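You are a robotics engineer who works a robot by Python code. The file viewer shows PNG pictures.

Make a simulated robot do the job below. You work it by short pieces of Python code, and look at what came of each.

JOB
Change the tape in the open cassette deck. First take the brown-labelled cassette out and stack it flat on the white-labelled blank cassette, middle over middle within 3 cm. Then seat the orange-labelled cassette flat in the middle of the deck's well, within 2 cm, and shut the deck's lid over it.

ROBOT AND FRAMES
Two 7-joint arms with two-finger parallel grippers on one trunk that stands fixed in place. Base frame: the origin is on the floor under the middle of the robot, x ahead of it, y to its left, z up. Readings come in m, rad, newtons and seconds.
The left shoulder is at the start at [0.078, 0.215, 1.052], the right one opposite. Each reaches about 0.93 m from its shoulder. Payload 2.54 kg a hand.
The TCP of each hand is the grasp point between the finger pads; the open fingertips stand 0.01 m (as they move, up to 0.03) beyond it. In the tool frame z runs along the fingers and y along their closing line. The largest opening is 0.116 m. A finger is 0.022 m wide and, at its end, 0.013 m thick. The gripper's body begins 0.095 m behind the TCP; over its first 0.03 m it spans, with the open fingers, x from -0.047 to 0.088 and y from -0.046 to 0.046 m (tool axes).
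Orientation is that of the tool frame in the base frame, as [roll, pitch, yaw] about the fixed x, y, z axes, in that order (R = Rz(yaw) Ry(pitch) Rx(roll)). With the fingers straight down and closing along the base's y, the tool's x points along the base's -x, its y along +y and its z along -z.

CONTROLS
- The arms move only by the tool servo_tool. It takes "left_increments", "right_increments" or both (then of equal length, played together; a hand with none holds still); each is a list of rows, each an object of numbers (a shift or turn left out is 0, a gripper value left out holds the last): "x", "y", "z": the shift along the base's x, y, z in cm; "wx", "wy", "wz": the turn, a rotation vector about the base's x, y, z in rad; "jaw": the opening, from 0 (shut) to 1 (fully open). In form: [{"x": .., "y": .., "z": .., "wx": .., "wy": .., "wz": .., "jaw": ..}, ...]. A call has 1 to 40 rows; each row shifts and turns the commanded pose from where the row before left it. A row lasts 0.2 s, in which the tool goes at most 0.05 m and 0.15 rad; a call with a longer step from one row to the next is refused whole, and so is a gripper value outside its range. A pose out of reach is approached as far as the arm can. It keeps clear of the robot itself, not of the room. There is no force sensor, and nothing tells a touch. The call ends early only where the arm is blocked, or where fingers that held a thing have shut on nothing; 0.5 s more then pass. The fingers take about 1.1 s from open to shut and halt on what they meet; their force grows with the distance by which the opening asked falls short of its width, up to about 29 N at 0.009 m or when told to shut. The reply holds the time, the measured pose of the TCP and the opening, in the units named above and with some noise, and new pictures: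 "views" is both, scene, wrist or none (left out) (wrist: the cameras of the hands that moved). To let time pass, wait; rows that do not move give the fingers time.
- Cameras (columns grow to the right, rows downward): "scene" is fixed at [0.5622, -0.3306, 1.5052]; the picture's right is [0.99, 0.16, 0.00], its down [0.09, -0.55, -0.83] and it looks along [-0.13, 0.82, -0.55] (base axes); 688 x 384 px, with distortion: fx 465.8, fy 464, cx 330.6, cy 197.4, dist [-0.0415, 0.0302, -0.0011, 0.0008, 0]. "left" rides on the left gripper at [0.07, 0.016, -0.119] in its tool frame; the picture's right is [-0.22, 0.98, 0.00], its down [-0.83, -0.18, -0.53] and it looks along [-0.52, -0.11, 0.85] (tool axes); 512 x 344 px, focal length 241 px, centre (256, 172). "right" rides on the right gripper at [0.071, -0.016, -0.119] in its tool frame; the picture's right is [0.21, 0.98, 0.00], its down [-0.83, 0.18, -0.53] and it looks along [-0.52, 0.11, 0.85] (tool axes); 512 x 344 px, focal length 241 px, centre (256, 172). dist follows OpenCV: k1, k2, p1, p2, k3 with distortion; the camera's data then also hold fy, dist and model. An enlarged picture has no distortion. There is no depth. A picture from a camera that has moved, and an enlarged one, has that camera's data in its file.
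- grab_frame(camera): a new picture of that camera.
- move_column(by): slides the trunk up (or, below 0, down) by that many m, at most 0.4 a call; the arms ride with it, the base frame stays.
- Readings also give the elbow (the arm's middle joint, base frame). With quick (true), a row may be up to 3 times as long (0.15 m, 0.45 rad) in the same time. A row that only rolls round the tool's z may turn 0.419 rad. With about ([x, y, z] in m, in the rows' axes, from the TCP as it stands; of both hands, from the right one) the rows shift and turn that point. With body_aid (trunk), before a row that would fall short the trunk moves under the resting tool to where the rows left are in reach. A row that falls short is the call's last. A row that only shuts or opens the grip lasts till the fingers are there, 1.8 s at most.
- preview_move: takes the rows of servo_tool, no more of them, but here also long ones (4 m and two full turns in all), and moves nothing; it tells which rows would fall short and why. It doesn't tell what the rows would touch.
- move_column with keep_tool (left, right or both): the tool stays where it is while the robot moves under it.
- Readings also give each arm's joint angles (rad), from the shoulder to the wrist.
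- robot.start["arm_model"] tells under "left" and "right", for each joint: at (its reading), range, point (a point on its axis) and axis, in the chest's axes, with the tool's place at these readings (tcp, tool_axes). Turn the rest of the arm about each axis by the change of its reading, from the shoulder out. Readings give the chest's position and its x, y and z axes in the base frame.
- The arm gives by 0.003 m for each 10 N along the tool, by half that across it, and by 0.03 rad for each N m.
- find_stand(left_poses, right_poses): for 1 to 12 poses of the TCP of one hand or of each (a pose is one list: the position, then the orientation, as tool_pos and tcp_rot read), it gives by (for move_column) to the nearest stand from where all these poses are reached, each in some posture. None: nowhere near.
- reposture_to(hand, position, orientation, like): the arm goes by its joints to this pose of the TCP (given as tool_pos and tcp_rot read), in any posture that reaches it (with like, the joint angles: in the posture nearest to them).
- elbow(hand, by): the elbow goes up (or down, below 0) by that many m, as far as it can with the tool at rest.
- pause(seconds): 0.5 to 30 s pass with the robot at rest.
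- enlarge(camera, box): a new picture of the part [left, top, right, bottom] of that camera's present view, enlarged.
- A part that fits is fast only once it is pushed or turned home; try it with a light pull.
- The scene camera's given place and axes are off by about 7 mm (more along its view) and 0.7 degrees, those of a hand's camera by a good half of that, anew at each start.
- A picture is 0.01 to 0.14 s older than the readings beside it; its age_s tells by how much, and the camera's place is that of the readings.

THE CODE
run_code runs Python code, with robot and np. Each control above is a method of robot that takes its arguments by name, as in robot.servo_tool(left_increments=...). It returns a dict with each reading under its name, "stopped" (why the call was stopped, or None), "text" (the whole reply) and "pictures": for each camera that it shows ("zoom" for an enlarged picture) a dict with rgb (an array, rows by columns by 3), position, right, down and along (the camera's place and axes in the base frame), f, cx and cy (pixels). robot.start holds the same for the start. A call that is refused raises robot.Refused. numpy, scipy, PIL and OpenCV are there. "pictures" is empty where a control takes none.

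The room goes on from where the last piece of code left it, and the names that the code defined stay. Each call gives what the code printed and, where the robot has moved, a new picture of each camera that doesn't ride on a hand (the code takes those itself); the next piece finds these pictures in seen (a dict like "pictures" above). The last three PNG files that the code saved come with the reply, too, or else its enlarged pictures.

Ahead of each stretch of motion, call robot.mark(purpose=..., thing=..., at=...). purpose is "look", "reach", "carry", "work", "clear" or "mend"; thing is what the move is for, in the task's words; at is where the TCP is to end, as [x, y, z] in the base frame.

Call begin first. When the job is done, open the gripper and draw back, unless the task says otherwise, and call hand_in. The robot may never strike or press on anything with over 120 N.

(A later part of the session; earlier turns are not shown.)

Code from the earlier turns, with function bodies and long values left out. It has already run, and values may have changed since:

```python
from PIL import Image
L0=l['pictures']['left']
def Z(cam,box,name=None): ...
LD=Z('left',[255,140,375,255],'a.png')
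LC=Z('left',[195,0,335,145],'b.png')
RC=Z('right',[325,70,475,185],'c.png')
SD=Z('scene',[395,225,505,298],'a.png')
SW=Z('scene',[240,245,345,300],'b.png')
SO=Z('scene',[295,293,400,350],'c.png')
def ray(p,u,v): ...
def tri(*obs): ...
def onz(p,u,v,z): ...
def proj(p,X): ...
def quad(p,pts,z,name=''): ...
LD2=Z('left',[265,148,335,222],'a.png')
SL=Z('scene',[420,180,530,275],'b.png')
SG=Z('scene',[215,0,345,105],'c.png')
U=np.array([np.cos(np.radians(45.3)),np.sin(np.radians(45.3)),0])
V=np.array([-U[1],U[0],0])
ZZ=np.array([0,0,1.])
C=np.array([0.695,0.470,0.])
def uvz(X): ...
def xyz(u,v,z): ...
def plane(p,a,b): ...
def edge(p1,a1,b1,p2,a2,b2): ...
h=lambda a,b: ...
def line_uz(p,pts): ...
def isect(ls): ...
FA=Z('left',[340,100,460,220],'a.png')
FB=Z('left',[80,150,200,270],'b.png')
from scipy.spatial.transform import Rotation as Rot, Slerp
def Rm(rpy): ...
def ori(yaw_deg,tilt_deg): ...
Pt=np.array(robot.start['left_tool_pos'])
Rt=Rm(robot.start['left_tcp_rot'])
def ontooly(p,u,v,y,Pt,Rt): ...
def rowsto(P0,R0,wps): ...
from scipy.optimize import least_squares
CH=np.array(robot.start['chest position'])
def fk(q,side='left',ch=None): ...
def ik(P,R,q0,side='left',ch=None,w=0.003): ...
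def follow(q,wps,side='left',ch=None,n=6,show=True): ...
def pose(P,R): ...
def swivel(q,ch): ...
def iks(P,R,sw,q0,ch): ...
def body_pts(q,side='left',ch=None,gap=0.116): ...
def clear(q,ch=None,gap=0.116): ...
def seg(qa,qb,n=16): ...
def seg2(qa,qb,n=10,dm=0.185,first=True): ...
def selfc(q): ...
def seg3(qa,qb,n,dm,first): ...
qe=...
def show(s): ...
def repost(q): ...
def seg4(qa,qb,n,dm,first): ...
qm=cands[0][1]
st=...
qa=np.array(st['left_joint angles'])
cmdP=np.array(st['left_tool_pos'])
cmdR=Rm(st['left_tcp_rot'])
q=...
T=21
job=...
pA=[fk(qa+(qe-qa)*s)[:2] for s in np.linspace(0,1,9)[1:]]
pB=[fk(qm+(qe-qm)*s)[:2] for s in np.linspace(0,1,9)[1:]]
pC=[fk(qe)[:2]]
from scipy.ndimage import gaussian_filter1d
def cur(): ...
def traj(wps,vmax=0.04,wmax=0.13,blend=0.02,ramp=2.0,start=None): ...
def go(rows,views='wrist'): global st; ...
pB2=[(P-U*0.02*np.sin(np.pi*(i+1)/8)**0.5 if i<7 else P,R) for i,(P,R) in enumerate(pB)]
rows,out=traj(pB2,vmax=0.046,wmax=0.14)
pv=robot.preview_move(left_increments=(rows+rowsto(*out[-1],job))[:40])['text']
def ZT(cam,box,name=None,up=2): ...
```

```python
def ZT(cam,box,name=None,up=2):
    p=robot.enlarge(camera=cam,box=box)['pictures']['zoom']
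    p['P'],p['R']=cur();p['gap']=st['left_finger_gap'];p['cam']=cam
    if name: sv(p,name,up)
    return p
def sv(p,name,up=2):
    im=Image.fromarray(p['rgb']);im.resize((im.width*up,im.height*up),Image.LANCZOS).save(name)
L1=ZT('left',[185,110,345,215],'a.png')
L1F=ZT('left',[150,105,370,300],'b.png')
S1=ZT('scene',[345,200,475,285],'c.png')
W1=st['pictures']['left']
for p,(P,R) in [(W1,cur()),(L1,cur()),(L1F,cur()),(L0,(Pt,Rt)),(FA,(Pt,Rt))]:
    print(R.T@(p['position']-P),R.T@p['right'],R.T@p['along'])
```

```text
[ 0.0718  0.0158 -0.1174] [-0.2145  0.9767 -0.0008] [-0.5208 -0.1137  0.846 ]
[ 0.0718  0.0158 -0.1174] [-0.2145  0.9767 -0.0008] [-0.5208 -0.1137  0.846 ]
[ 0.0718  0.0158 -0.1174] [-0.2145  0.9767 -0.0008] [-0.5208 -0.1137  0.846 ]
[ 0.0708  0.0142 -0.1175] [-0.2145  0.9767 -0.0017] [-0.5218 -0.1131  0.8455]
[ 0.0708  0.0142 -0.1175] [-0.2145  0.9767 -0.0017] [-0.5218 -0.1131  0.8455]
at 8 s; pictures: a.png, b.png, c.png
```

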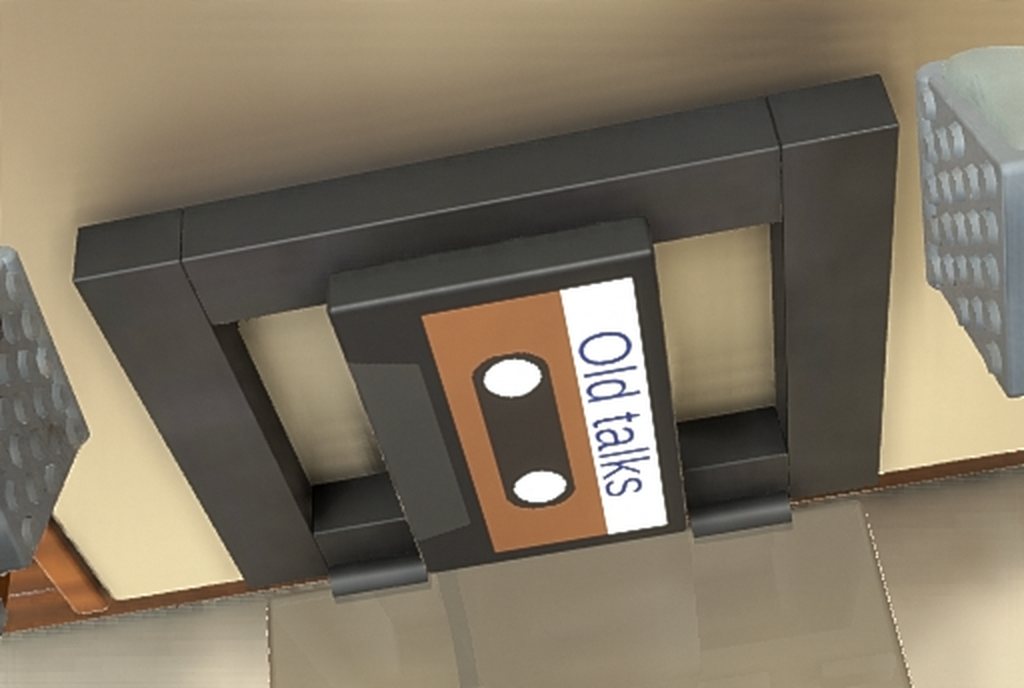

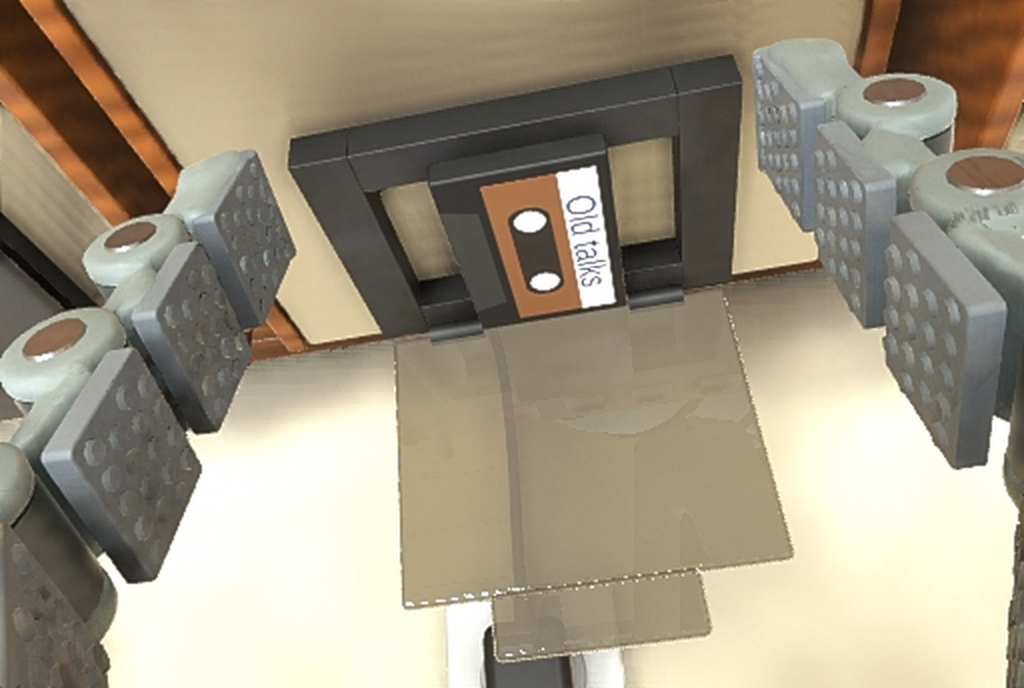

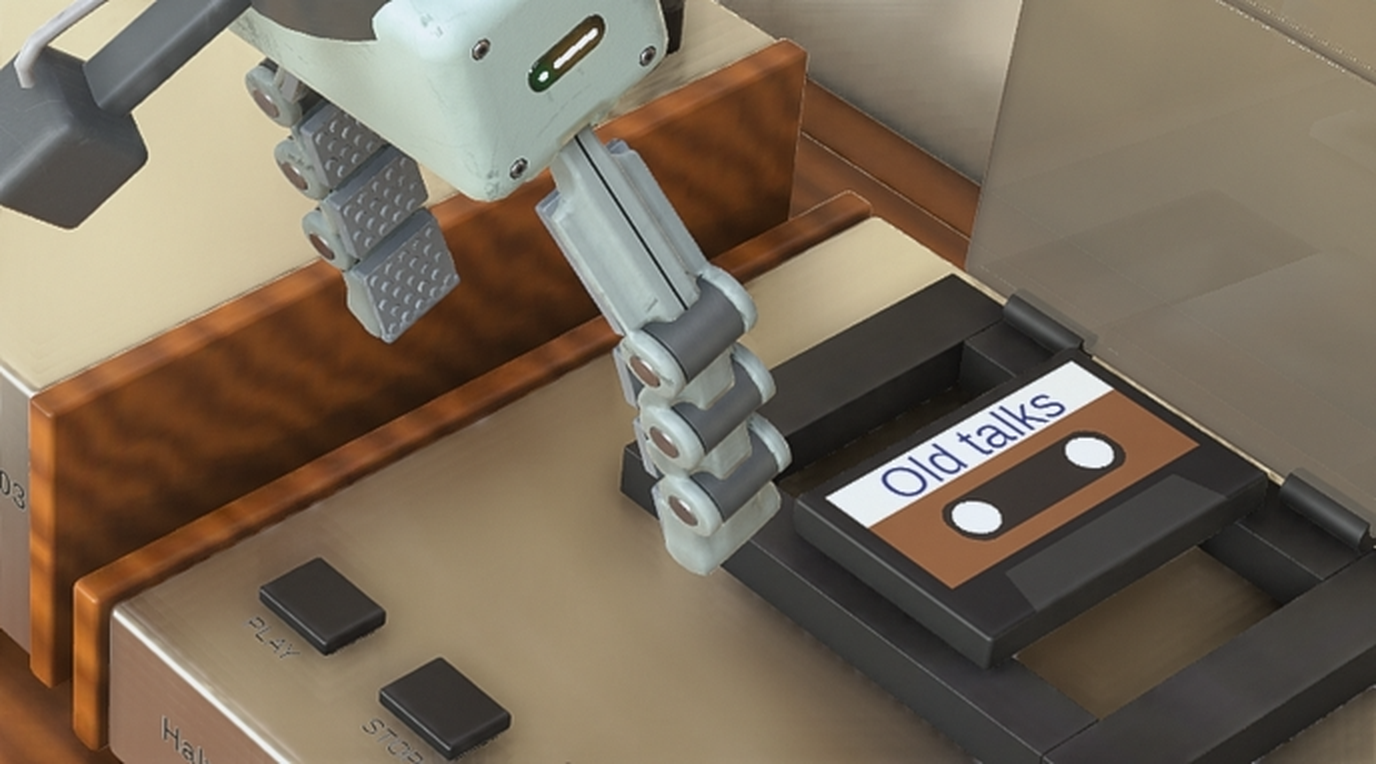

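```python
Mp=np.array([0.0706,0.0157,-0.1185])
Mr=np.array([-0.2145,0.9767,0.0]);Ma=np.array([-0.5213,-0.1145,0.8457]);Mr/=np.linalg.norm(Mr);Ma-=Mr*(Ma@Mr);Ma/=np.linalg.norm(Ma)
MR=np.column_stack([Mr,np.cross(Ma,Mr),Ma])
def camR(p): return Rot.from_matrix(np.column_stack([p['right'],p['down'],p['along']])).as_matrix()
def toolof(p):
    R=camR(p)@MR.T;return np.array(p['position'])-R@Mp,R
def corr(p,d):
    R=camR(p);R2=R@Rot.from_rotvec(d[3:]).as_matrix();q=dict(p)
    q['position']=np.array(p['position'])+R@d[:3];q['right'],q['down'],q['along']=R2.T;return q
par=dict(L=np.zeros(6),S=np.zeros(6),R=np.zeros(6),deck=np.array([.695,.47,np.radians(45.3),.834]),dd=np.array([.06,.078,.04,.0575,.014]),
 br=np.array([.695,.469,np.radians(45),.846]),wh=np.array([.334,.452,np.radians(229.7),.767]),org=np.array([.486,.318,np.radians(-45),.767]),
 lab=np.array([.044,.028,-.016,.021,.002]),lid=np.array([.067,.12,.075,.069,.142,.039]),f116=np.array([.006,0.]),f85=np.array([.018,0.]),fw=np.array([.0105,.025]),body=np.array([.05,.0315]))
def fr(c,a,b,dz=0): return np.array([c[0]+a*np.cos(c[2])-b*np.sin(c[2]),c[1]+a*np.sin(c[2])+b*np.cos(c[2]),c[3]+dz])
def lab(k,n):
    def f(m):
        la,t,b,ha,hb=m['lab'];return fr(m[k],*dict(TL=(-la,t),TR=(la,t),BL=(-la,b),BR=(la,b),H0=(-ha,hb),H1=(ha,hb))[n])
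    return f
def bod(k,sa,sb): return lambda m: fr(m[k],sa*m['body'][0],sb*m['body'][1])
def rim(su,sv_,bot=0): return lambda m: fr(m['deck'],su*m['dd'][0],sv_*m['dd'][1],-bot*m['dd'][4])
def well(su,sv_,bot=0): return lambda m: fr(m['deck'],su*m['dd'][2],sv_*m['dd'][3],-bot*m['dd'][4])
def lidp(i,s): return lambda m: fr(m['deck'],m['lid'][3*i],s*m['lid'][3*i+2],m['lid'][3*i+1])
def fin(T,key,gap,sy,sx,base): return lambda m: T[0]+T[1]@np.array([sx*m['fw'][0],sy*(gap/2+m[key][1]),m[key][0]-base*m['fw'][1]])
OBS=[]
def add(p,cam,sc,fs,pts,sig=0.001):
    for f_,a in zip(fs,pts):
        if a is not None: OBS.append((p,cam,f_,(np.array(a)+0.5)/sc,sig))
LN=['TL','TR','BL','BR','H0','H1'];labs=lambda k:[lab(k,n) for n in LN]
bods=lambda k:[bod(k,-1,1),bod(k,1,1),bod(k,-1,-1),bod(k,1,-1)]
add(L1,'L',2,labs('br'),[(633,278),(667,525),(422,316),(494,553),(513,378),(540,486)],.0015)
add(S1,'S',2,labs('br'),[(826,498),(1072,361),(952,588),(1200,446),(977,517),(1090,452)],.0005)
add(LD2,'L',1,labs('br'),[(238,125),(361,196),(193,177),(313,243),(242,178),(298,210)],.002)
add(L1,'L',2,[rim(-1,1),rim(-1,-1),rim(-1,1,1),rim(-1,-1,1),well(-1,1),well(-1,-1),well(1,1),well(1,-1),well(1,1,1),well(1,-1,1)],[(898,126),(76,281),(879,75),(79,228),(780,222),(215,324),(787,452),(313,533),(775,408),(313,485)],.002)
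add(S1,'S',2,[rim(1,1),well(1,1),well(1,1,1),well(-1,-1),well(1,-1),rim(-1,1),rim(-1,1,1)],[(953,274),(963,344),(959,388),(1098,722),(1318,583),(625,447),(621,490)],.0008)
add(SD,'S',1,[rim(-1,-1),rim(-1,-1,1),rim(1,-1)],[(384,339),(381,366),(578,215)],.0008)
lids=[lidp(0,1),lidp(0,-1),lidp(1,1),lidp(1,-1)]
add(L1F,'L',2,lids,[(793,556),(404,608),(711,634),(497,661)],.005);add(SL,'S',1,lids,[(246,34),(471,156),(302,26),(424,90)],.002);add(LD,'L',1,lids,[(379,206),(250,320),(357,257),(285,317)],.004)
fins=lambda T,k,g,sy:[fin(T,k,g,sy,1,0),fin(T,k,g,sy,-1,0),fin(T,k,g,sy,-1,1),fin(T,k,g,sy,1,1)]
T0=toolof(FA);T1=toolof(L1F)
add(FA,'L',1,fins(T0,'f116',.116,1),[(153,62),(151,164),(208,226),(217,113)],.003);add(FB,'L',1,fins(T0,'f116',.116,-1),[(304,36),(345,121),(304,191),(249,108)],.003)
add(L1F,'L',2,fins(T1,'f85',.0848,1),[(753,50),(758,170),(804,228),(802,104)],.003);add(L1F,'L',2,fins(T1,'f85',.0848,-1),[(255,150),(296,250),(266,324),(213,222)],.003)
add(S1,'S',2,fins(T1,'f85',.0848,1),[(389,343),(459,285),(431,211),(358,268)],.0012);add(SG,'S',1,fins(T0,'f116',.116,1),[(364,249),(406,251),(403,203),(361,200)],.0012)
add(SW,'S',1,labs('wh'),[(462,150),(261,265),(391,94),(193,203),(362,142),(271,193)],.0005);add(LC,'L',1,labs('wh'),[(296,146),(213,96),(320,103),(235,50),(290,105),(250,80)],.002);add(RC,'R',1,labs('wh'),[(368,183),(333,92),(426,152),(392,55),(396,139),(381,95)],.002)
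add(SO,'S',1,labs('org'),[(307,55),(484,223),(208,112),(379,287),(288,136),(366,215)],.0005);add(LC,'L',1,labs('org'),[(216,259),(173,323),(182,237),(141,304),(181,263),(162,295)],.002);add(RC,'R',1,labs('org'),[(192,262),None,(175,222),(69,275),(152,250),(103,274)],.002)
add(SO,'S',1,bods('org'),[(311,41),(506,229),(155,127),(346,328)],.001);add(SW,'S',1,bods('wh'),[(482,151),(259,280),(374,66),(152,185)],.001);add(L1,'L',2,bods('br'),[(654,250),(685,531),(328,311),None],.003)
def BA():
    global par
    ks=list(par);ix=np.cumsum([0]+[len(par[k]) for k in ks]);un=lambda x:{k:x[ix[i]:ix[i+1]] for i,k in enumerate(ks)}
    def f(x):
        m=un(x);cs={};r=[]
        for p,cam,f_,a,sig in OBS:
            if id(p) not in cs: cs[id(p)]=corr(p,m[cam])
            r.append((proj(cs[id(p)],f_(m))-a)/p['f']/sig)
        r+=[m['L']/np.r_[[.004]*3,[.007]*3],m['R']/np.r_[[.004]*3,[.007]*3],m['S']/np.r_[.006,.006,.012,[.012]*3],[(m['wh'][3]-m['org'][3])/.0003]]+[[m[k][1]/.0007] for k in ks if k[0]=='f' and k!='fw']
        return np.concatenate(r)
    s=least_squares(f,np.concatenate([par[k] for k in ks]),x_scale=0.01,loss='soft_l1');par=un(s.x);sd=un(np.sqrt(np.diag(np.linalg.pinv(s.jac.T@s.jac))))
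    print('rms',np.sqrt((s.fun**2).mean()),'max',np.abs(s.fun).max(),np.abs(s.fun).argmax()//2)
    for k in ks: print(k,par[k],'+-',sd[k])
BA()
```

```text
rms 0.6067393370048594 max 3.2911899322238027 59
L [-0.0021  0.0021  0.0077  0.0067 -0.0004 -0.0024] +- [0.0005 0.0017 0.0025 0.0019 0.0032 0.0023]
S [-0.0049  0.0042 -0.0115  0.0058  0.0009  0.0118] +- [0.0029 0.0039 0.0026 0.003  0.003  0.0025]
R [-0.0027 -0.0002 -0.0033  0.0033 -0.0005  0.006 ] +- [0.003  0.0031 0.0038 0.005  0.0051 0.0043]
deck [0.6931 0.4658 0.779  0.8331] +- [0.001  0.0017 0.0039 0.0028]
dd [0.0596 0.0797 0.0399 0.0576 0.0142] +- [0.0005 0.0004 0.0005 0.0004 0.0005]
br [0.6931 0.4658 0.778  0.8446] +- [0.001  0.0016 0.0046 0.0027]
wh [0.3338 0.4493 4.0062 0.771 ] +- [0.001  0.0015 0.0055 0.0033]
org [ 0.4836  0.315  -0.7884  0.771 ] +- [0.0011 0.0014 0.0058 0.0033]
lab [ 0.0442  0.027  -0.0143  0.0203 -0.0001] +- [0.0002 0.0004 0.0004 0.0002 0.0004]
lid [0.0693 0.1179 0.0742 0.0704 0.1402 0.0394] +- [0.0018 0.0014 0.0009 0.0018 0.0013 0.0008]
f116 [0.0074 0.0004] +- [0.0029 0.0005]
f85 [0.0204 0.0007] +- [0.0029 0.0004]
fw [0.0105 0.024 ] +- [0.0002 0.0005]
body [0.0497 0.0316] +- [0.0004 0.0004]
at 8 s; pictures: none, as the robot has not moved
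```

```python
def setframe():
    global U,V,C,YAW
    a=par['deck'][2];U=np.array([np.cos(a),np.sin(a),0]);V=np.array([-U[1],U[0],0]);C=np.r_[par['deck'][:2],0];YAW=np.degrees(a)
setframe()
def tipz(gap): return par['f116'][0]+np.sqrt(0.055**2-(gap/2-0.0155)**2)-0.0349
T=21;Rb=ori(YAW,T)
Pb=xyz(0.001,0,0.8382)-Rb[:,2]*0.0255
print(uvz(Pb))
robot.mark(purpose='reach',thing='brown-labelled cassette',at=[float(x) for x in Pb])
rows,out=traj([(xyz(-0.09,0.002,0.917),Rb),(xyz(-0.02,0,0.893),Rb),(Pb,Rb)],vmax=0.03,blend=0.012,ramp=2.5)
print([uvz(o[0]).round(3) for o in out])
go(rows)
L2=ZT('left',[150,70,370,260],'a.png')
S2=ZT('scene',[395,215,505,298],'b.png')
```

```text
[-0.0081  0.      0.862 ]
[array([-0.16 ,  0.007,  0.958]), array([-0.145,  0.006,  0.949]), array([-0.12 ,  0.004,  0.934]), array([-0.094,  0.002,  0.92 ]), array([-0.067,  0.001,  0.909]), array([-0.039,  0.001,  0.899]), array([-0.017,  0.   ,  0.883]), array([-0.01 ,  0.   ,  0.867]), array([-0.008,  0.   ,  0.862])]
stopped None t 9.7 uvz [-0.0068  0.0025  0.8606] rot [-3.141, 0.367, -2.364] gap 0.0848 q [1.524, 0.949, -1.412, 1.269, -1.957, 1.504, -2.058] elb [-0.266   0.2956  1.0448] chest [0.0485, -0.0001, 1.0512]
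at 10 s; pictures: scene, w.png, a.png, b.png
```

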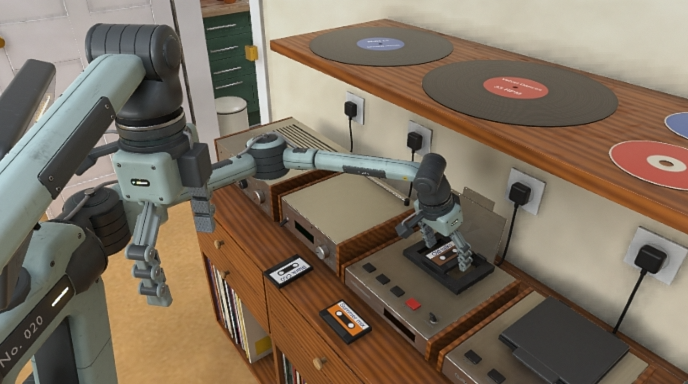

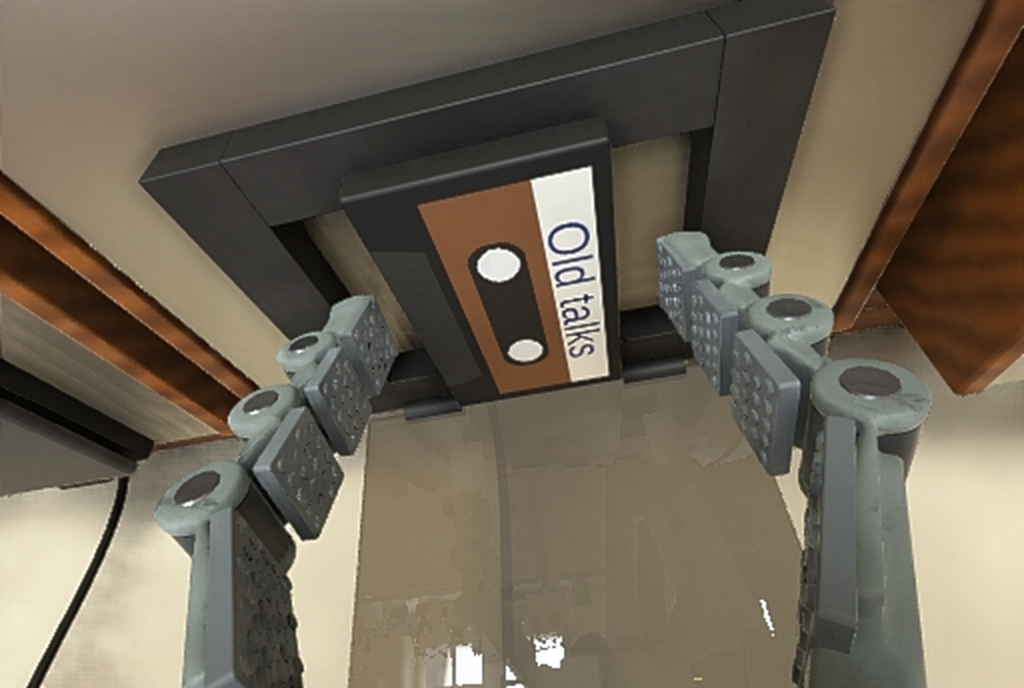

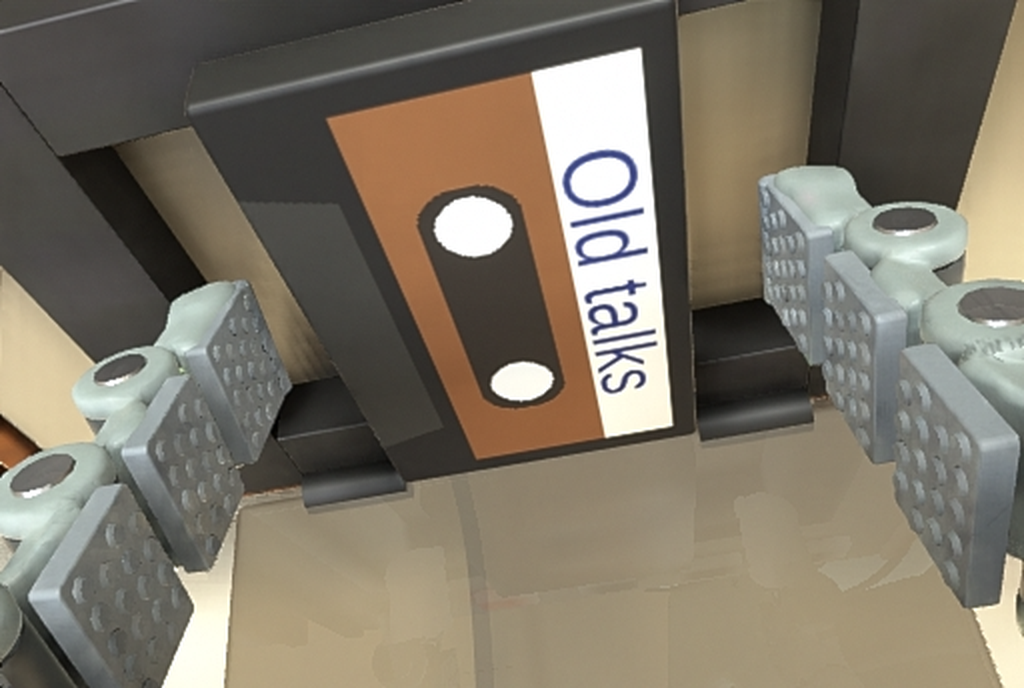

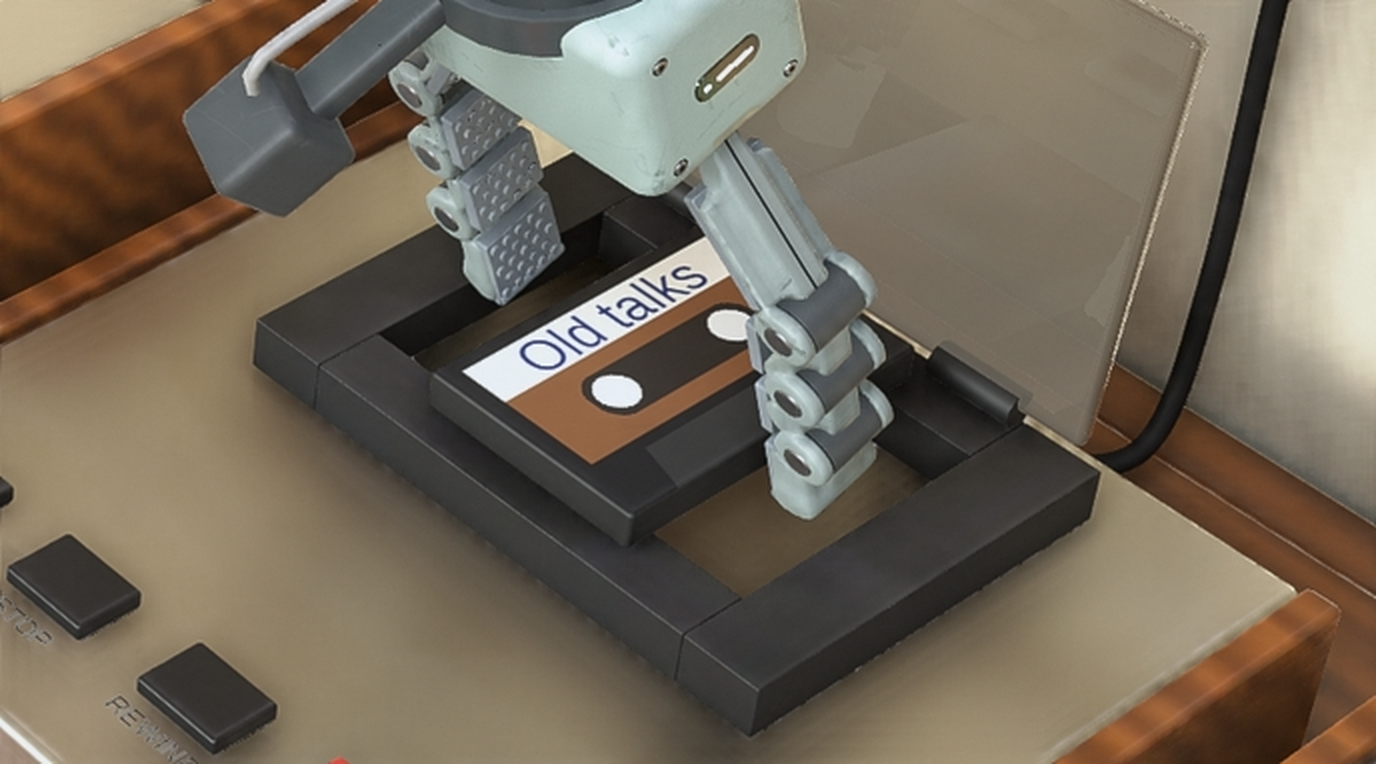

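```python
W2=st['pictures']['left'];T2=toolof(L2)
add(L2,'L',2,labs('br'),[(640,48),(673,428),(327,118),(477,458),(473,227),(522,381)],.002)
add(W2,'L',2,[rim(-1,-1),rim(-1,-1,1),well(-1,1),well(-1,-1),rim(-1,1)],[(141,182),(160,150),(712,128),(273,227),(834,11)],.004)
add(S2,'S',2,fins(T2,'f85',.0848,1),[(501,306),(564,251),(541,184),(476,238)],.001)
BA();setframe()
print('tool',uvz(T2[0]),uvz(st['left_tool_pos']),'brown',uvz(fr(par['br'],0,0)))
print('tips closed',[uvz(T2[0]+T2[1]@np.array([sx*.0105,sy*.0315,par['f85'][0]+.005])) for sx in (1,-1) for sy in (1,-1)])
```

```text
rms 0.6480433354046087 max 3.125144496126509 59
L [-0.0017  0.0027  0.0058  0.0059 -0.0029 -0.0025] +- [0.0002 0.0011 0.0015 0.001  0.0009 0.0022]
S [-0.0049  0.0032 -0.0133  0.0059  0.0008  0.0126] +- [0.0027 0.0031 0.0018 0.0028 0.0028 0.0016]
R [-0.0037  0.0001 -0.0052  0.0029 -0.0005  0.0066] +- [0.0031 0.0031 0.0036 0.0049 0.0055 0.0041]
deck [0.693  0.465  0.7788 0.8347] +- [0.0006 0.0007 0.003  0.0016]
dd [0.0597 0.0799 0.0398 0.0577 0.0141] +- [0.0003 0.0003 0.0003 0.0003 0.0005]
br [0.6929 0.4649 0.7796 0.8464] +- [0.0006 0.0006 0.003  0.0015]
wh [0.3337 0.4483 4.0057 0.7731] +- [0.0007 0.0009 0.0051 0.0019]
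org [ 0.4835  0.314  -0.7891  0.7731] +- [0.0007 0.0008 0.0055 0.0018]
lab [ 0.0443  0.0269 -0.0143  0.0203 -0.0002] +- [0.0002 0.0004 0.0004 0.0002 0.0004]
lid [0.0691 0.1181 0.0742 0.0703 0.1403 0.0394] +- [0.0018 0.0012 0.0009 0.0018 0.0011 0.0008]
f116 [0.0061 0.0007] +- [0.0019 0.0004]
f85 [0.0189 0.0009] +- [0.002  0.0004]
fw [0.0106 0.0242] +- [0.0002 0.0005]
body [0.0497 0.0316] +- [0.0004 0.0004]
tool [-0.0078  0.0019  0.8594] [-0.0062  0.003   0.8606] brown [-0.0002  0.      0.8464]
tips closed [array([-0.0091,  0.0333,  0.8333]), array([-0.0091, -0.0297,  0.8334]), array([0.0105, 0.0333, 0.8408]), array([ 0.0106, -0.0297,  0.8409])]
at 10 s; pictures: none, as the robot has not moved
```

```python
def row(du=0,dv=0,dz=0,gap=None):
    d=(du*U+dv*V+dz*ZZ)*100;r=dict(x=float(d[0]),y=float(d[1]),z=float(d[2]))
    if gap is not None:r['jaw']=float(min(1,gap/0.116))
    return r
go([row(0,-0.002,0.0018,0.072),{'jaw':0.056/0.116}])
L3=ZT('left',[150,70,370,260],'a.png')
S3=ZT('scene',[395,215,505,298],'b.png')
```

```text
stopped None t 11.1 uvz [-0.0077  0.001   0.861 ] rot [-3.14, 0.367, -2.363] gap 0.064 q [1.527, 0.944, -1.412, 1.267, -1.958, 1.508, -2.054] elb [-0.2664  0.2918  1.0437] chest [0.0484, -0.0002, 1.0512]
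at 11 s; pictures: scene, w.png, a.png, b.png
```

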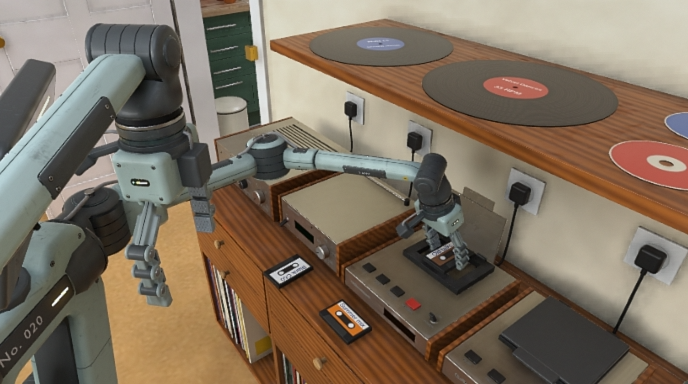

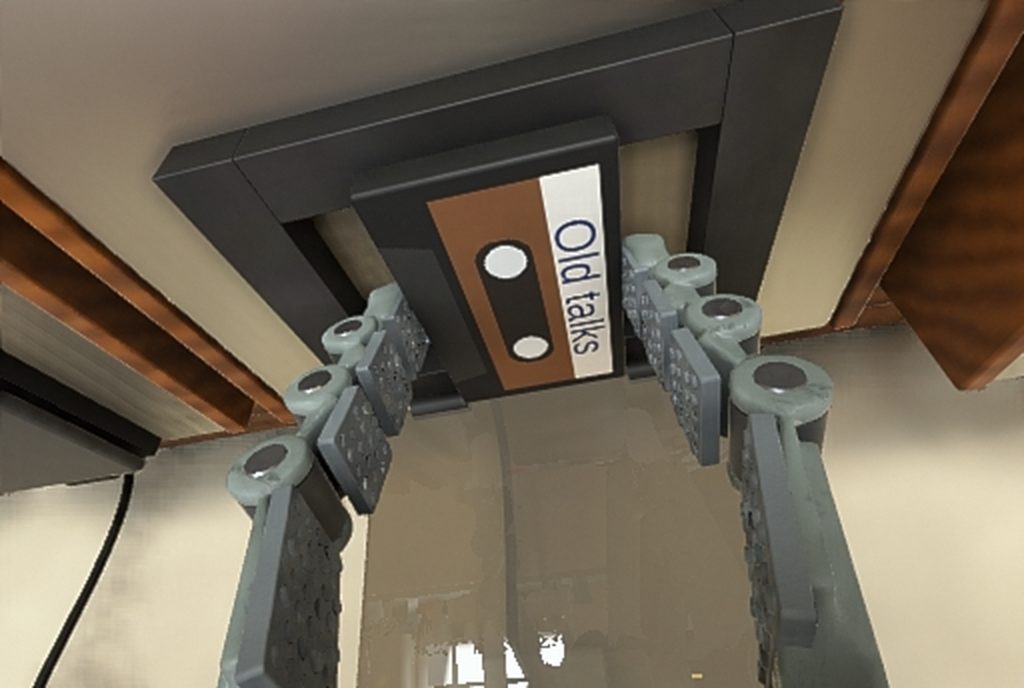

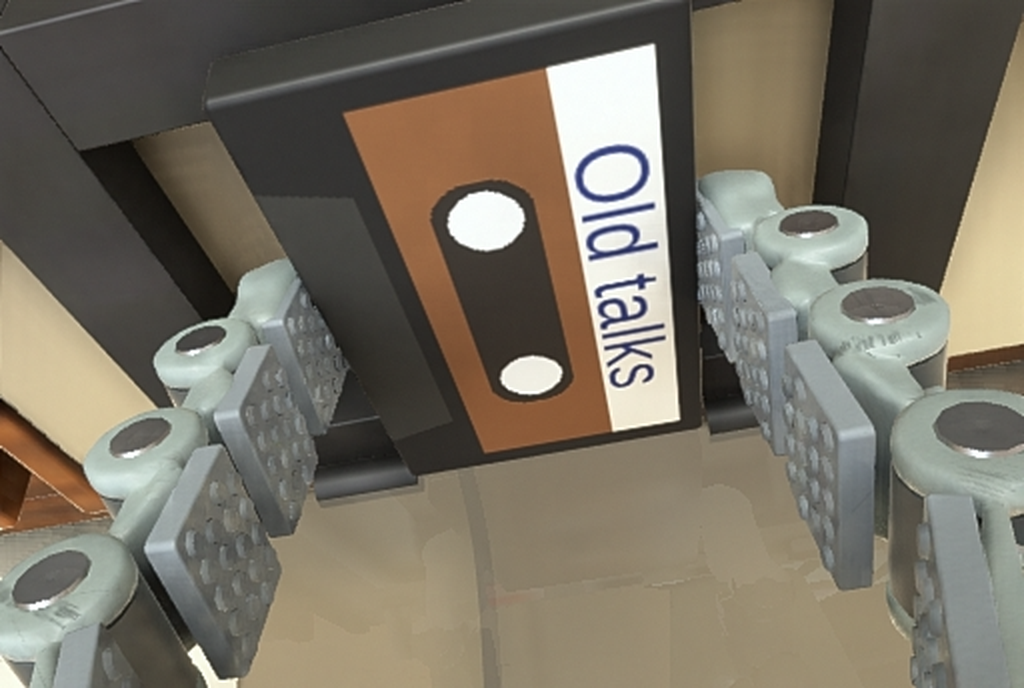

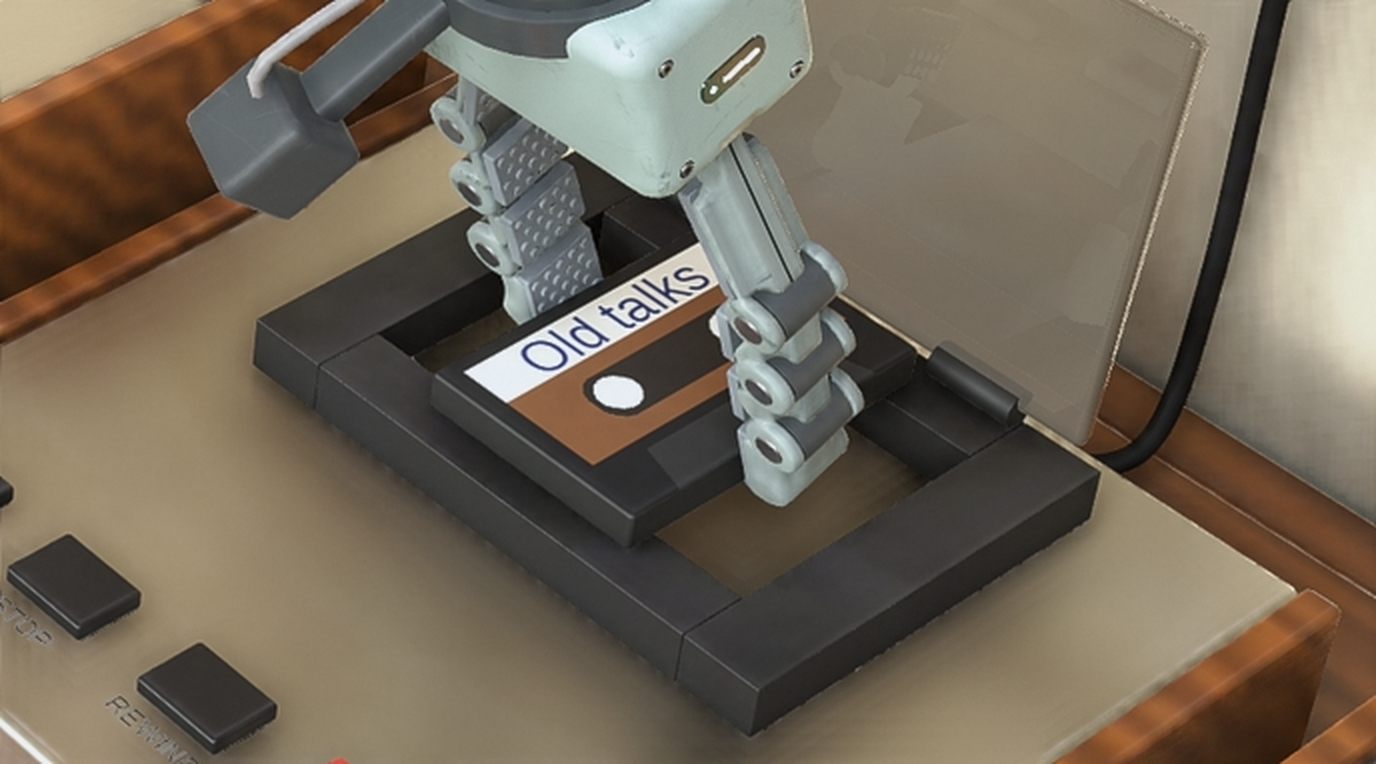

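```python
cL=lambda p:corr(p,par['L']);cS=lambda p:corr(p,par['S']);cR=lambda p:corr(p,par['R'])
k=tri((cS(SW),523,58),(cL(LC),305,183),(cR(RC),392,235));print('knob',uvz(k[0]),k[1])
T3=toolof(L3);off=T3[1].T@(fr(par['br'],0,0,-0.012)-T3[0]);print('bottom centre in tool',off)
Rw=ori(np.degrees(par['wh'][2])-180,T);Pw=fr(par['wh'],0,0)-Rw@off;print(uvz(Pw),uvz(fr(par['wh'],0,0)))
rows,out=traj([(xyz(-0.014,0,0.89),Rb),(xyz(-0.22,0.08,0.897),ori(47,T)),(Pw+ZZ*0.07-U*0.012-V*0.015,Rw),(Pw+ZZ*0.02-U*0.002,Rw)],vmax=0.035,blend=0.015,ramp=2.5)
print([uvz(o[0]).round(3) for o in out])
pv=robot.preview_move(left_increments=rows+rowsto(*out[-1],[(Pw,Rw)]))['text'];print(pv)
if pv.startswith('every') and uvz(k[0])[0]>-0.212:
    robot.mark(purpose='carry',thing='brown-labelled cassette',at=[float(x) for x in Pw])
    go(rows)
    L4=ZT('left',[150,40,370,230],'a.png')
    S4=ZT('scene',[235,225,345,300],'b.png')
```

```text
knob [-0.205   0.2014  0.8186] [0.0006, 0.002, 0.0026]
bottom centre in tool [0.0013 0.0001 0.0277]
[-0.2762  0.2397  0.7994] [-0.2675  0.2405  0.7731]
[array([-0.009,  0.001,  0.867]), array([-0.017,  0.002,  0.883]), array([-0.044,  0.012,  0.891]), array([-0.076,  0.024,  0.892]), array([-0.108,  0.036,  0.893]), array([-0.14 ,  0.049,  0.894]), array([-0.172,  0.061,  0.895]), array([-0.203,  0.074,  0.896]), array([-0.226,  0.095,  0.894]), array([-0.241,  0.125,  0.888]), array([-0.256,  0.156,  0.883]), array([-0.27 ,  0.186,  0.877]), array([-0.283,  0.215,  0.869]), array([-0.283,  0.232,  0.845]), array([-0.28 ,  0.238,  0.826]), array([-0.278,  0.24 ,  0.819])]
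every row is in reach
stopped None t 14.2 uvz [-0.2853  0.2138  0.8709] rot [3.14, 0.365, -2.279] gap 0.064 q [1.566, 1.803, -1.403, 2.512, -1.806, 1.662, -1.599] elb [-0.4149  0.5413  1.0551] chest [0.0486, 0.0008, 1.0524]
at 14 s; pictures: scene, w.png, a.png, b.png
```

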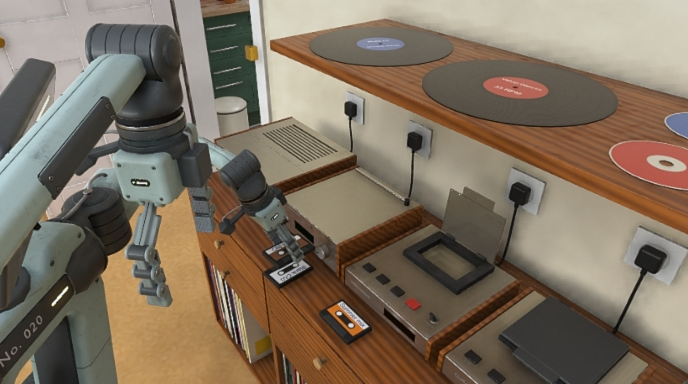

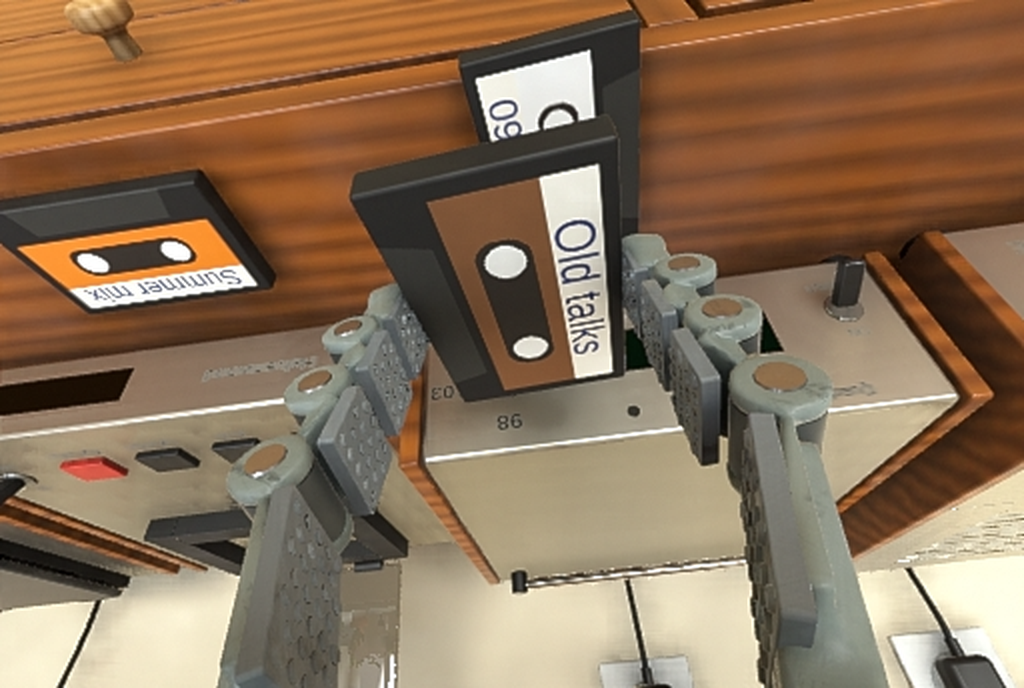

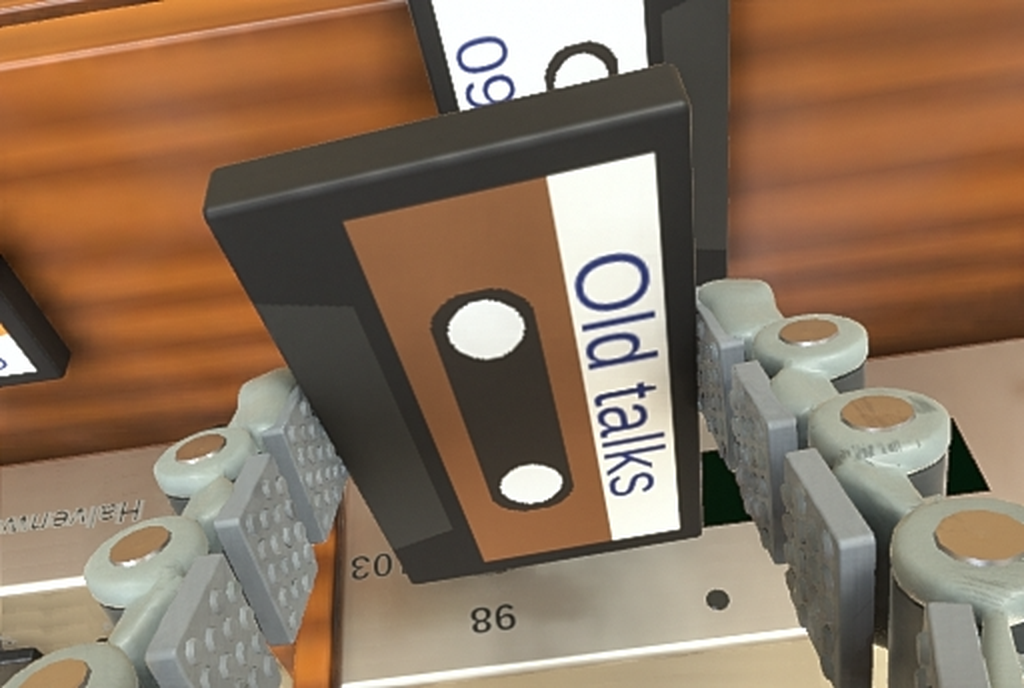

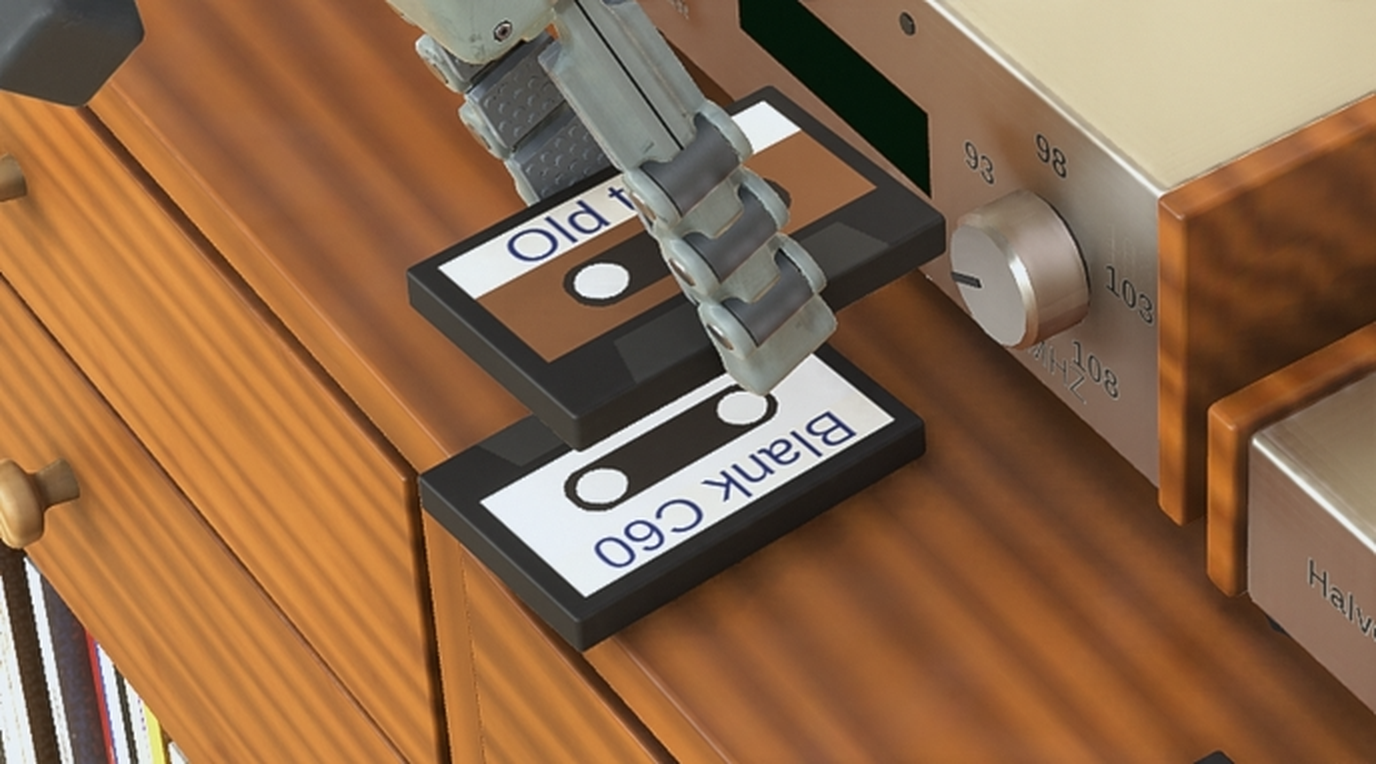

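```python
print(st['text'])
W4=st['pictures']['left'];T4=toolof(W4)
add(W4,'L',2,labs('wh'),[None,(475,78),None,(591,49),None,None],.004)
L4O=ZT('left',[0,70,150,170],'a.png')
q=np.array(st['left_joint angles']);ch=np.array(st['chest position'])
print(fk(q,ch=ch)[0]-T4[0])
follow(q,[(Pw+ZZ*0.04,Rw),(Pw+ZZ*0.02,Rw),(Pw,Rw)],ch=ch)
print(robot.preview_move(left_increments=rowsto(*cur(),[(Pw+ZZ*0.04+U*0.002,Rw),(Pw+U*0.001,Rw)]))['text'])
```

```text
time: 14.2
left_tool_pos: [0.3398, 0.4168, 0.8709]
left_tcp_rot: [3.14, 0.365, -2.279]
left_finger_gap: 0.064
left_joint angles: [1.566, 1.803, -1.403, 2.512, -1.806, 1.662, -1.599]
left_elbow: [0.0175, 0.5589, 1.0551]
left hand out of reach, approached as far as the arm can: row 14 (row 14: joint 4 at its end (1 is at the shoulder); short by 0.029 m and 0.0 rad)
right_tool_pos: [0.3322, 0.035, 1.1609]
right_tcp_rot: [3.139, 0.0, 3.141]
right_finger_gap: 0.1157
right_joint angles: [2.361, 0.279, -1.401, 1.667, -0.749, 1.817, -1.576]
right_elbow: [0.3148, -0.292, 1.2971]
left joints allow a turn about the tool's z of: [1.396, -4.538]
trunk travel left (down, up): [-0.289, 0.0]
chest position: [0.0486, 0.0008, 1.0524]
chest axes: [[1.0, 0.0001, -0.0003], [-0.0001, 1.0, 0.0], [0.0003, 0.0, 1.0]]
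[ 0.0004 -0.0001  0.0011]
[-0.276  0.24   0.839] q [ 1.51  1.91 -1.5   2.51 -1.91  1.53 -1.67] e 0.0 elb [-0.019  0.553  1.06 ] [-0.445  0.562  1.06 ] wr [-0.36   0.232  1.059]
[-0.276  0.24   0.819] q [ 1.48  1.91 -1.55  2.51 -1.97  1.47 -1.65] e 0.0 elb [-0.018  0.553  1.061] [-0.444  0.562  1.061] wr [-0.36   0.233  1.039]
[-0.276  0.24   0.799] q [ 1.45  1.9  -1.61  2.5  -2.04  1.42 -1.62] e 0.0 elb [-0.015  0.554  1.063] [-0.442  0.56   1.063] wr [-0.36   0.233  1.019]
every row is in reach
at 14 s; pictures: scene, a.png
```

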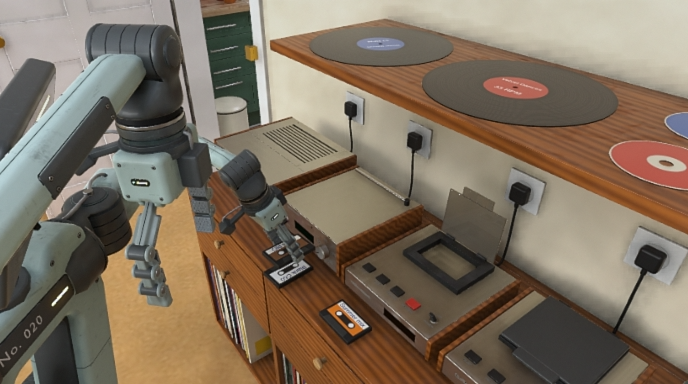

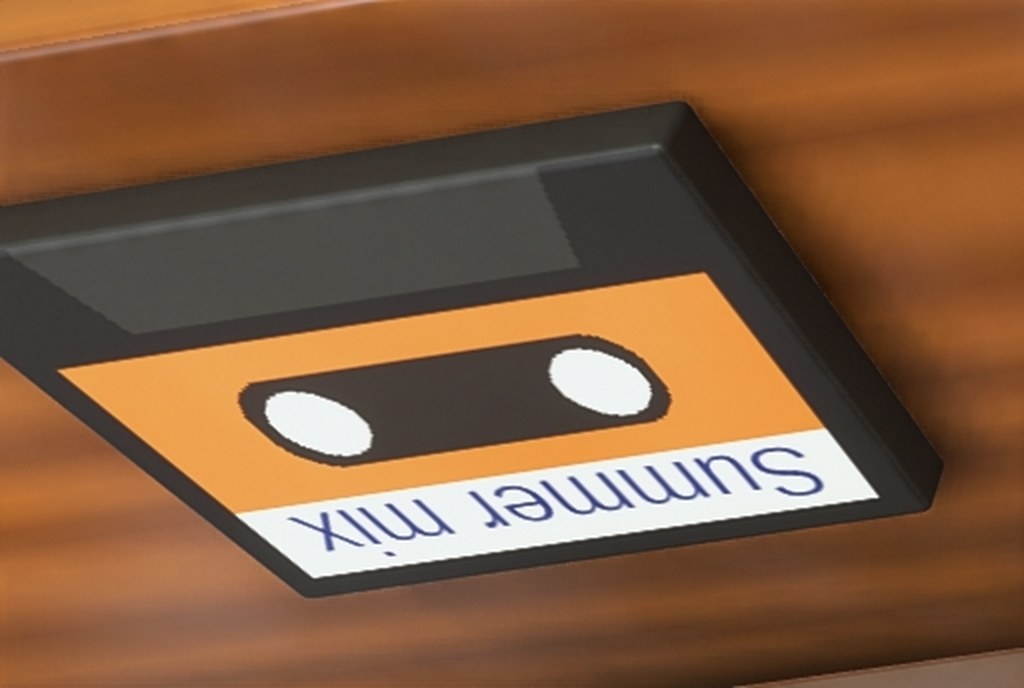

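```python
add(L4O,'L',2,labs('org'),[(879,497),(313,578),(705,272),(58,369),(601,382),(319,424)],.003)
BA();setframe()
off=T3[1].T@(fr(par['br'],0,0,-0.012)-T3[0])
yw=np.degrees(par['wh'][2])-180;Bw=fr(par['wh'],0,0)
def held(B,R,off): return (B-R@off,R)
wps=[held(Bw+ZZ*0.035-U*0.004,ori(yw,18.7),off),held(Bw+ZZ*0.0003+U*0.002,ori(yw,20.8),off)]
rows,out=traj(wps,vmax=0.016,blend=0.008,ramp=2)
follow(q,out,ch=ch,n=1)
pv=robot.preview_move(left_increments=rows)['text'];print(pv)
if pv.startswith('every') and abs(Bw[2]-0.7731)<0.003:
    go(rows);print(uvz(wps[-1][0]))
    L5=ZT('left',[150,40,370,230],'a.png')
    S5=ZT('scene',[235,225,345,300],'b.png')
```

```text
rms 0.6374068523533433 max 3.140449278892081 59
L [-0.0017  0.0028  0.0058  0.0058 -0.0031 -0.0021] +- [0.0002 0.001  0.0013 0.0008 0.0009 0.0016]
S [-0.0054  0.0034 -0.013   0.0064  0.0013  0.0131] +- [0.0023 0.0031 0.0016 0.0027 0.0024 0.0012]
R [-0.0037  0.0002 -0.0056  0.0029 -0.0006  0.0072] +- [0.0031 0.0031 0.0036 0.0049 0.0055 0.0038]
deck [0.693  0.465  0.7782 0.8349] +- [0.0005 0.0006 0.0024 0.0015]
dd [0.0597 0.0798 0.0398 0.0577 0.014 ] +- [0.0003 0.0003 0.0003 0.0003 0.0005]
br [0.6929 0.4648 0.7791 0.8465] +- [0.0005 0.0005 0.0028 0.0014]
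wh [0.3337 0.4483 4.0045 0.7737] +- [0.0006 0.0007 0.0046 0.0017]
org [ 0.4834  0.3138 -0.7904  0.7737] +- [0.0006 0.0007 0.0041 0.0016]
lab [ 0.0442  0.0269 -0.0143  0.0203 -0.0001] +- [0.0001 0.0004 0.0004 0.0002 0.0004]
lid [0.0691 0.1181 0.0742 0.0703 0.1403 0.0394] +- [0.0018 0.0012 0.0009 0.0018 0.0011 0.0008]
f116 [0.0059 0.0007] +- [0.0018 0.0004]
f85 [0.0188 0.0008] +- [0.0019 0.0004]
fw [0.0106 0.0242] +- [0.0002 0.0005]
body [0.0497 0.0316] +- [0.0004 0.0004]
[-0.285  0.216  0.868] q [ 1.56  1.81 -1.41  2.51 -1.81  1.65 -1.6 ] e 0.0 elb [0.015 0.561 1.056] [-0.416  0.544  1.056] wr [-0.368  0.209  1.088]
[-0.283  0.223  0.858] q [ 1.55  1.84 -1.44  2.51 -1.83  1.61 -1.63] e 0.0 elb [0.004 0.558 1.057] [-0.425  0.55   1.057] wr [-0.364  0.216  1.079]
[-0.281  0.232  0.845] q [ 1.53  1.88 -1.47  2.5  -1.85  1.56 -1.66] e 0.0 elb [-0.009  0.555  1.058] [-0.436  0.557  1.058] wr [-0.358  0.225  1.067]
[-0.279  0.239  0.831] q [ 1.51  1.9  -1.51  2.49 -1.89  1.51 -1.68] e 0.0 elb [-0.016  0.553  1.06 ] [-0.443  0.561  1.06 ] wr [-0.354  0.232  1.054]
[-0.276  0.24   0.816] q [ 1.48  1.9  -1.56  2.49 -1.96  1.47 -1.66] e 0.0 elb [-0.017  0.553  1.061] [-0.444  0.561  1.061] wr [-0.356  0.233  1.037]
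[-0.275  0.24   0.804] q [ 1.46  1.9  -1.6   2.49 -2.01  1.43 -1.64] e 0.0 elb [-0.015  0.554  1.062] [-0.442  0.56   1.062] wr [-0.357  0.233  1.024]
[-0.274  0.24   0.8  ] q [ 1.45  1.9  -1.61  2.49 -2.03  1.42 -1.63] e 0.0 elb [-0.014  0.554  1.063] [-0.441  0.56   1.063] wr [-0.357  0.232  1.02 ]
every row is in reach
stopped None t 15.9 uvz [-0.2714  0.2395  0.8001] rot [-3.139, 0.365, -2.279] gap 0.064 q [1.421, 1.895, -1.58, 2.484, -2.03, 1.407, -1.63] elb [-0.4433  0.5571  1.0676] chest [0.0485, 0.0009, 1.0525]
[-0.2741  0.2395  0.8002]
at 16 s; pictures: scene, w.png, a.png, b.png
```

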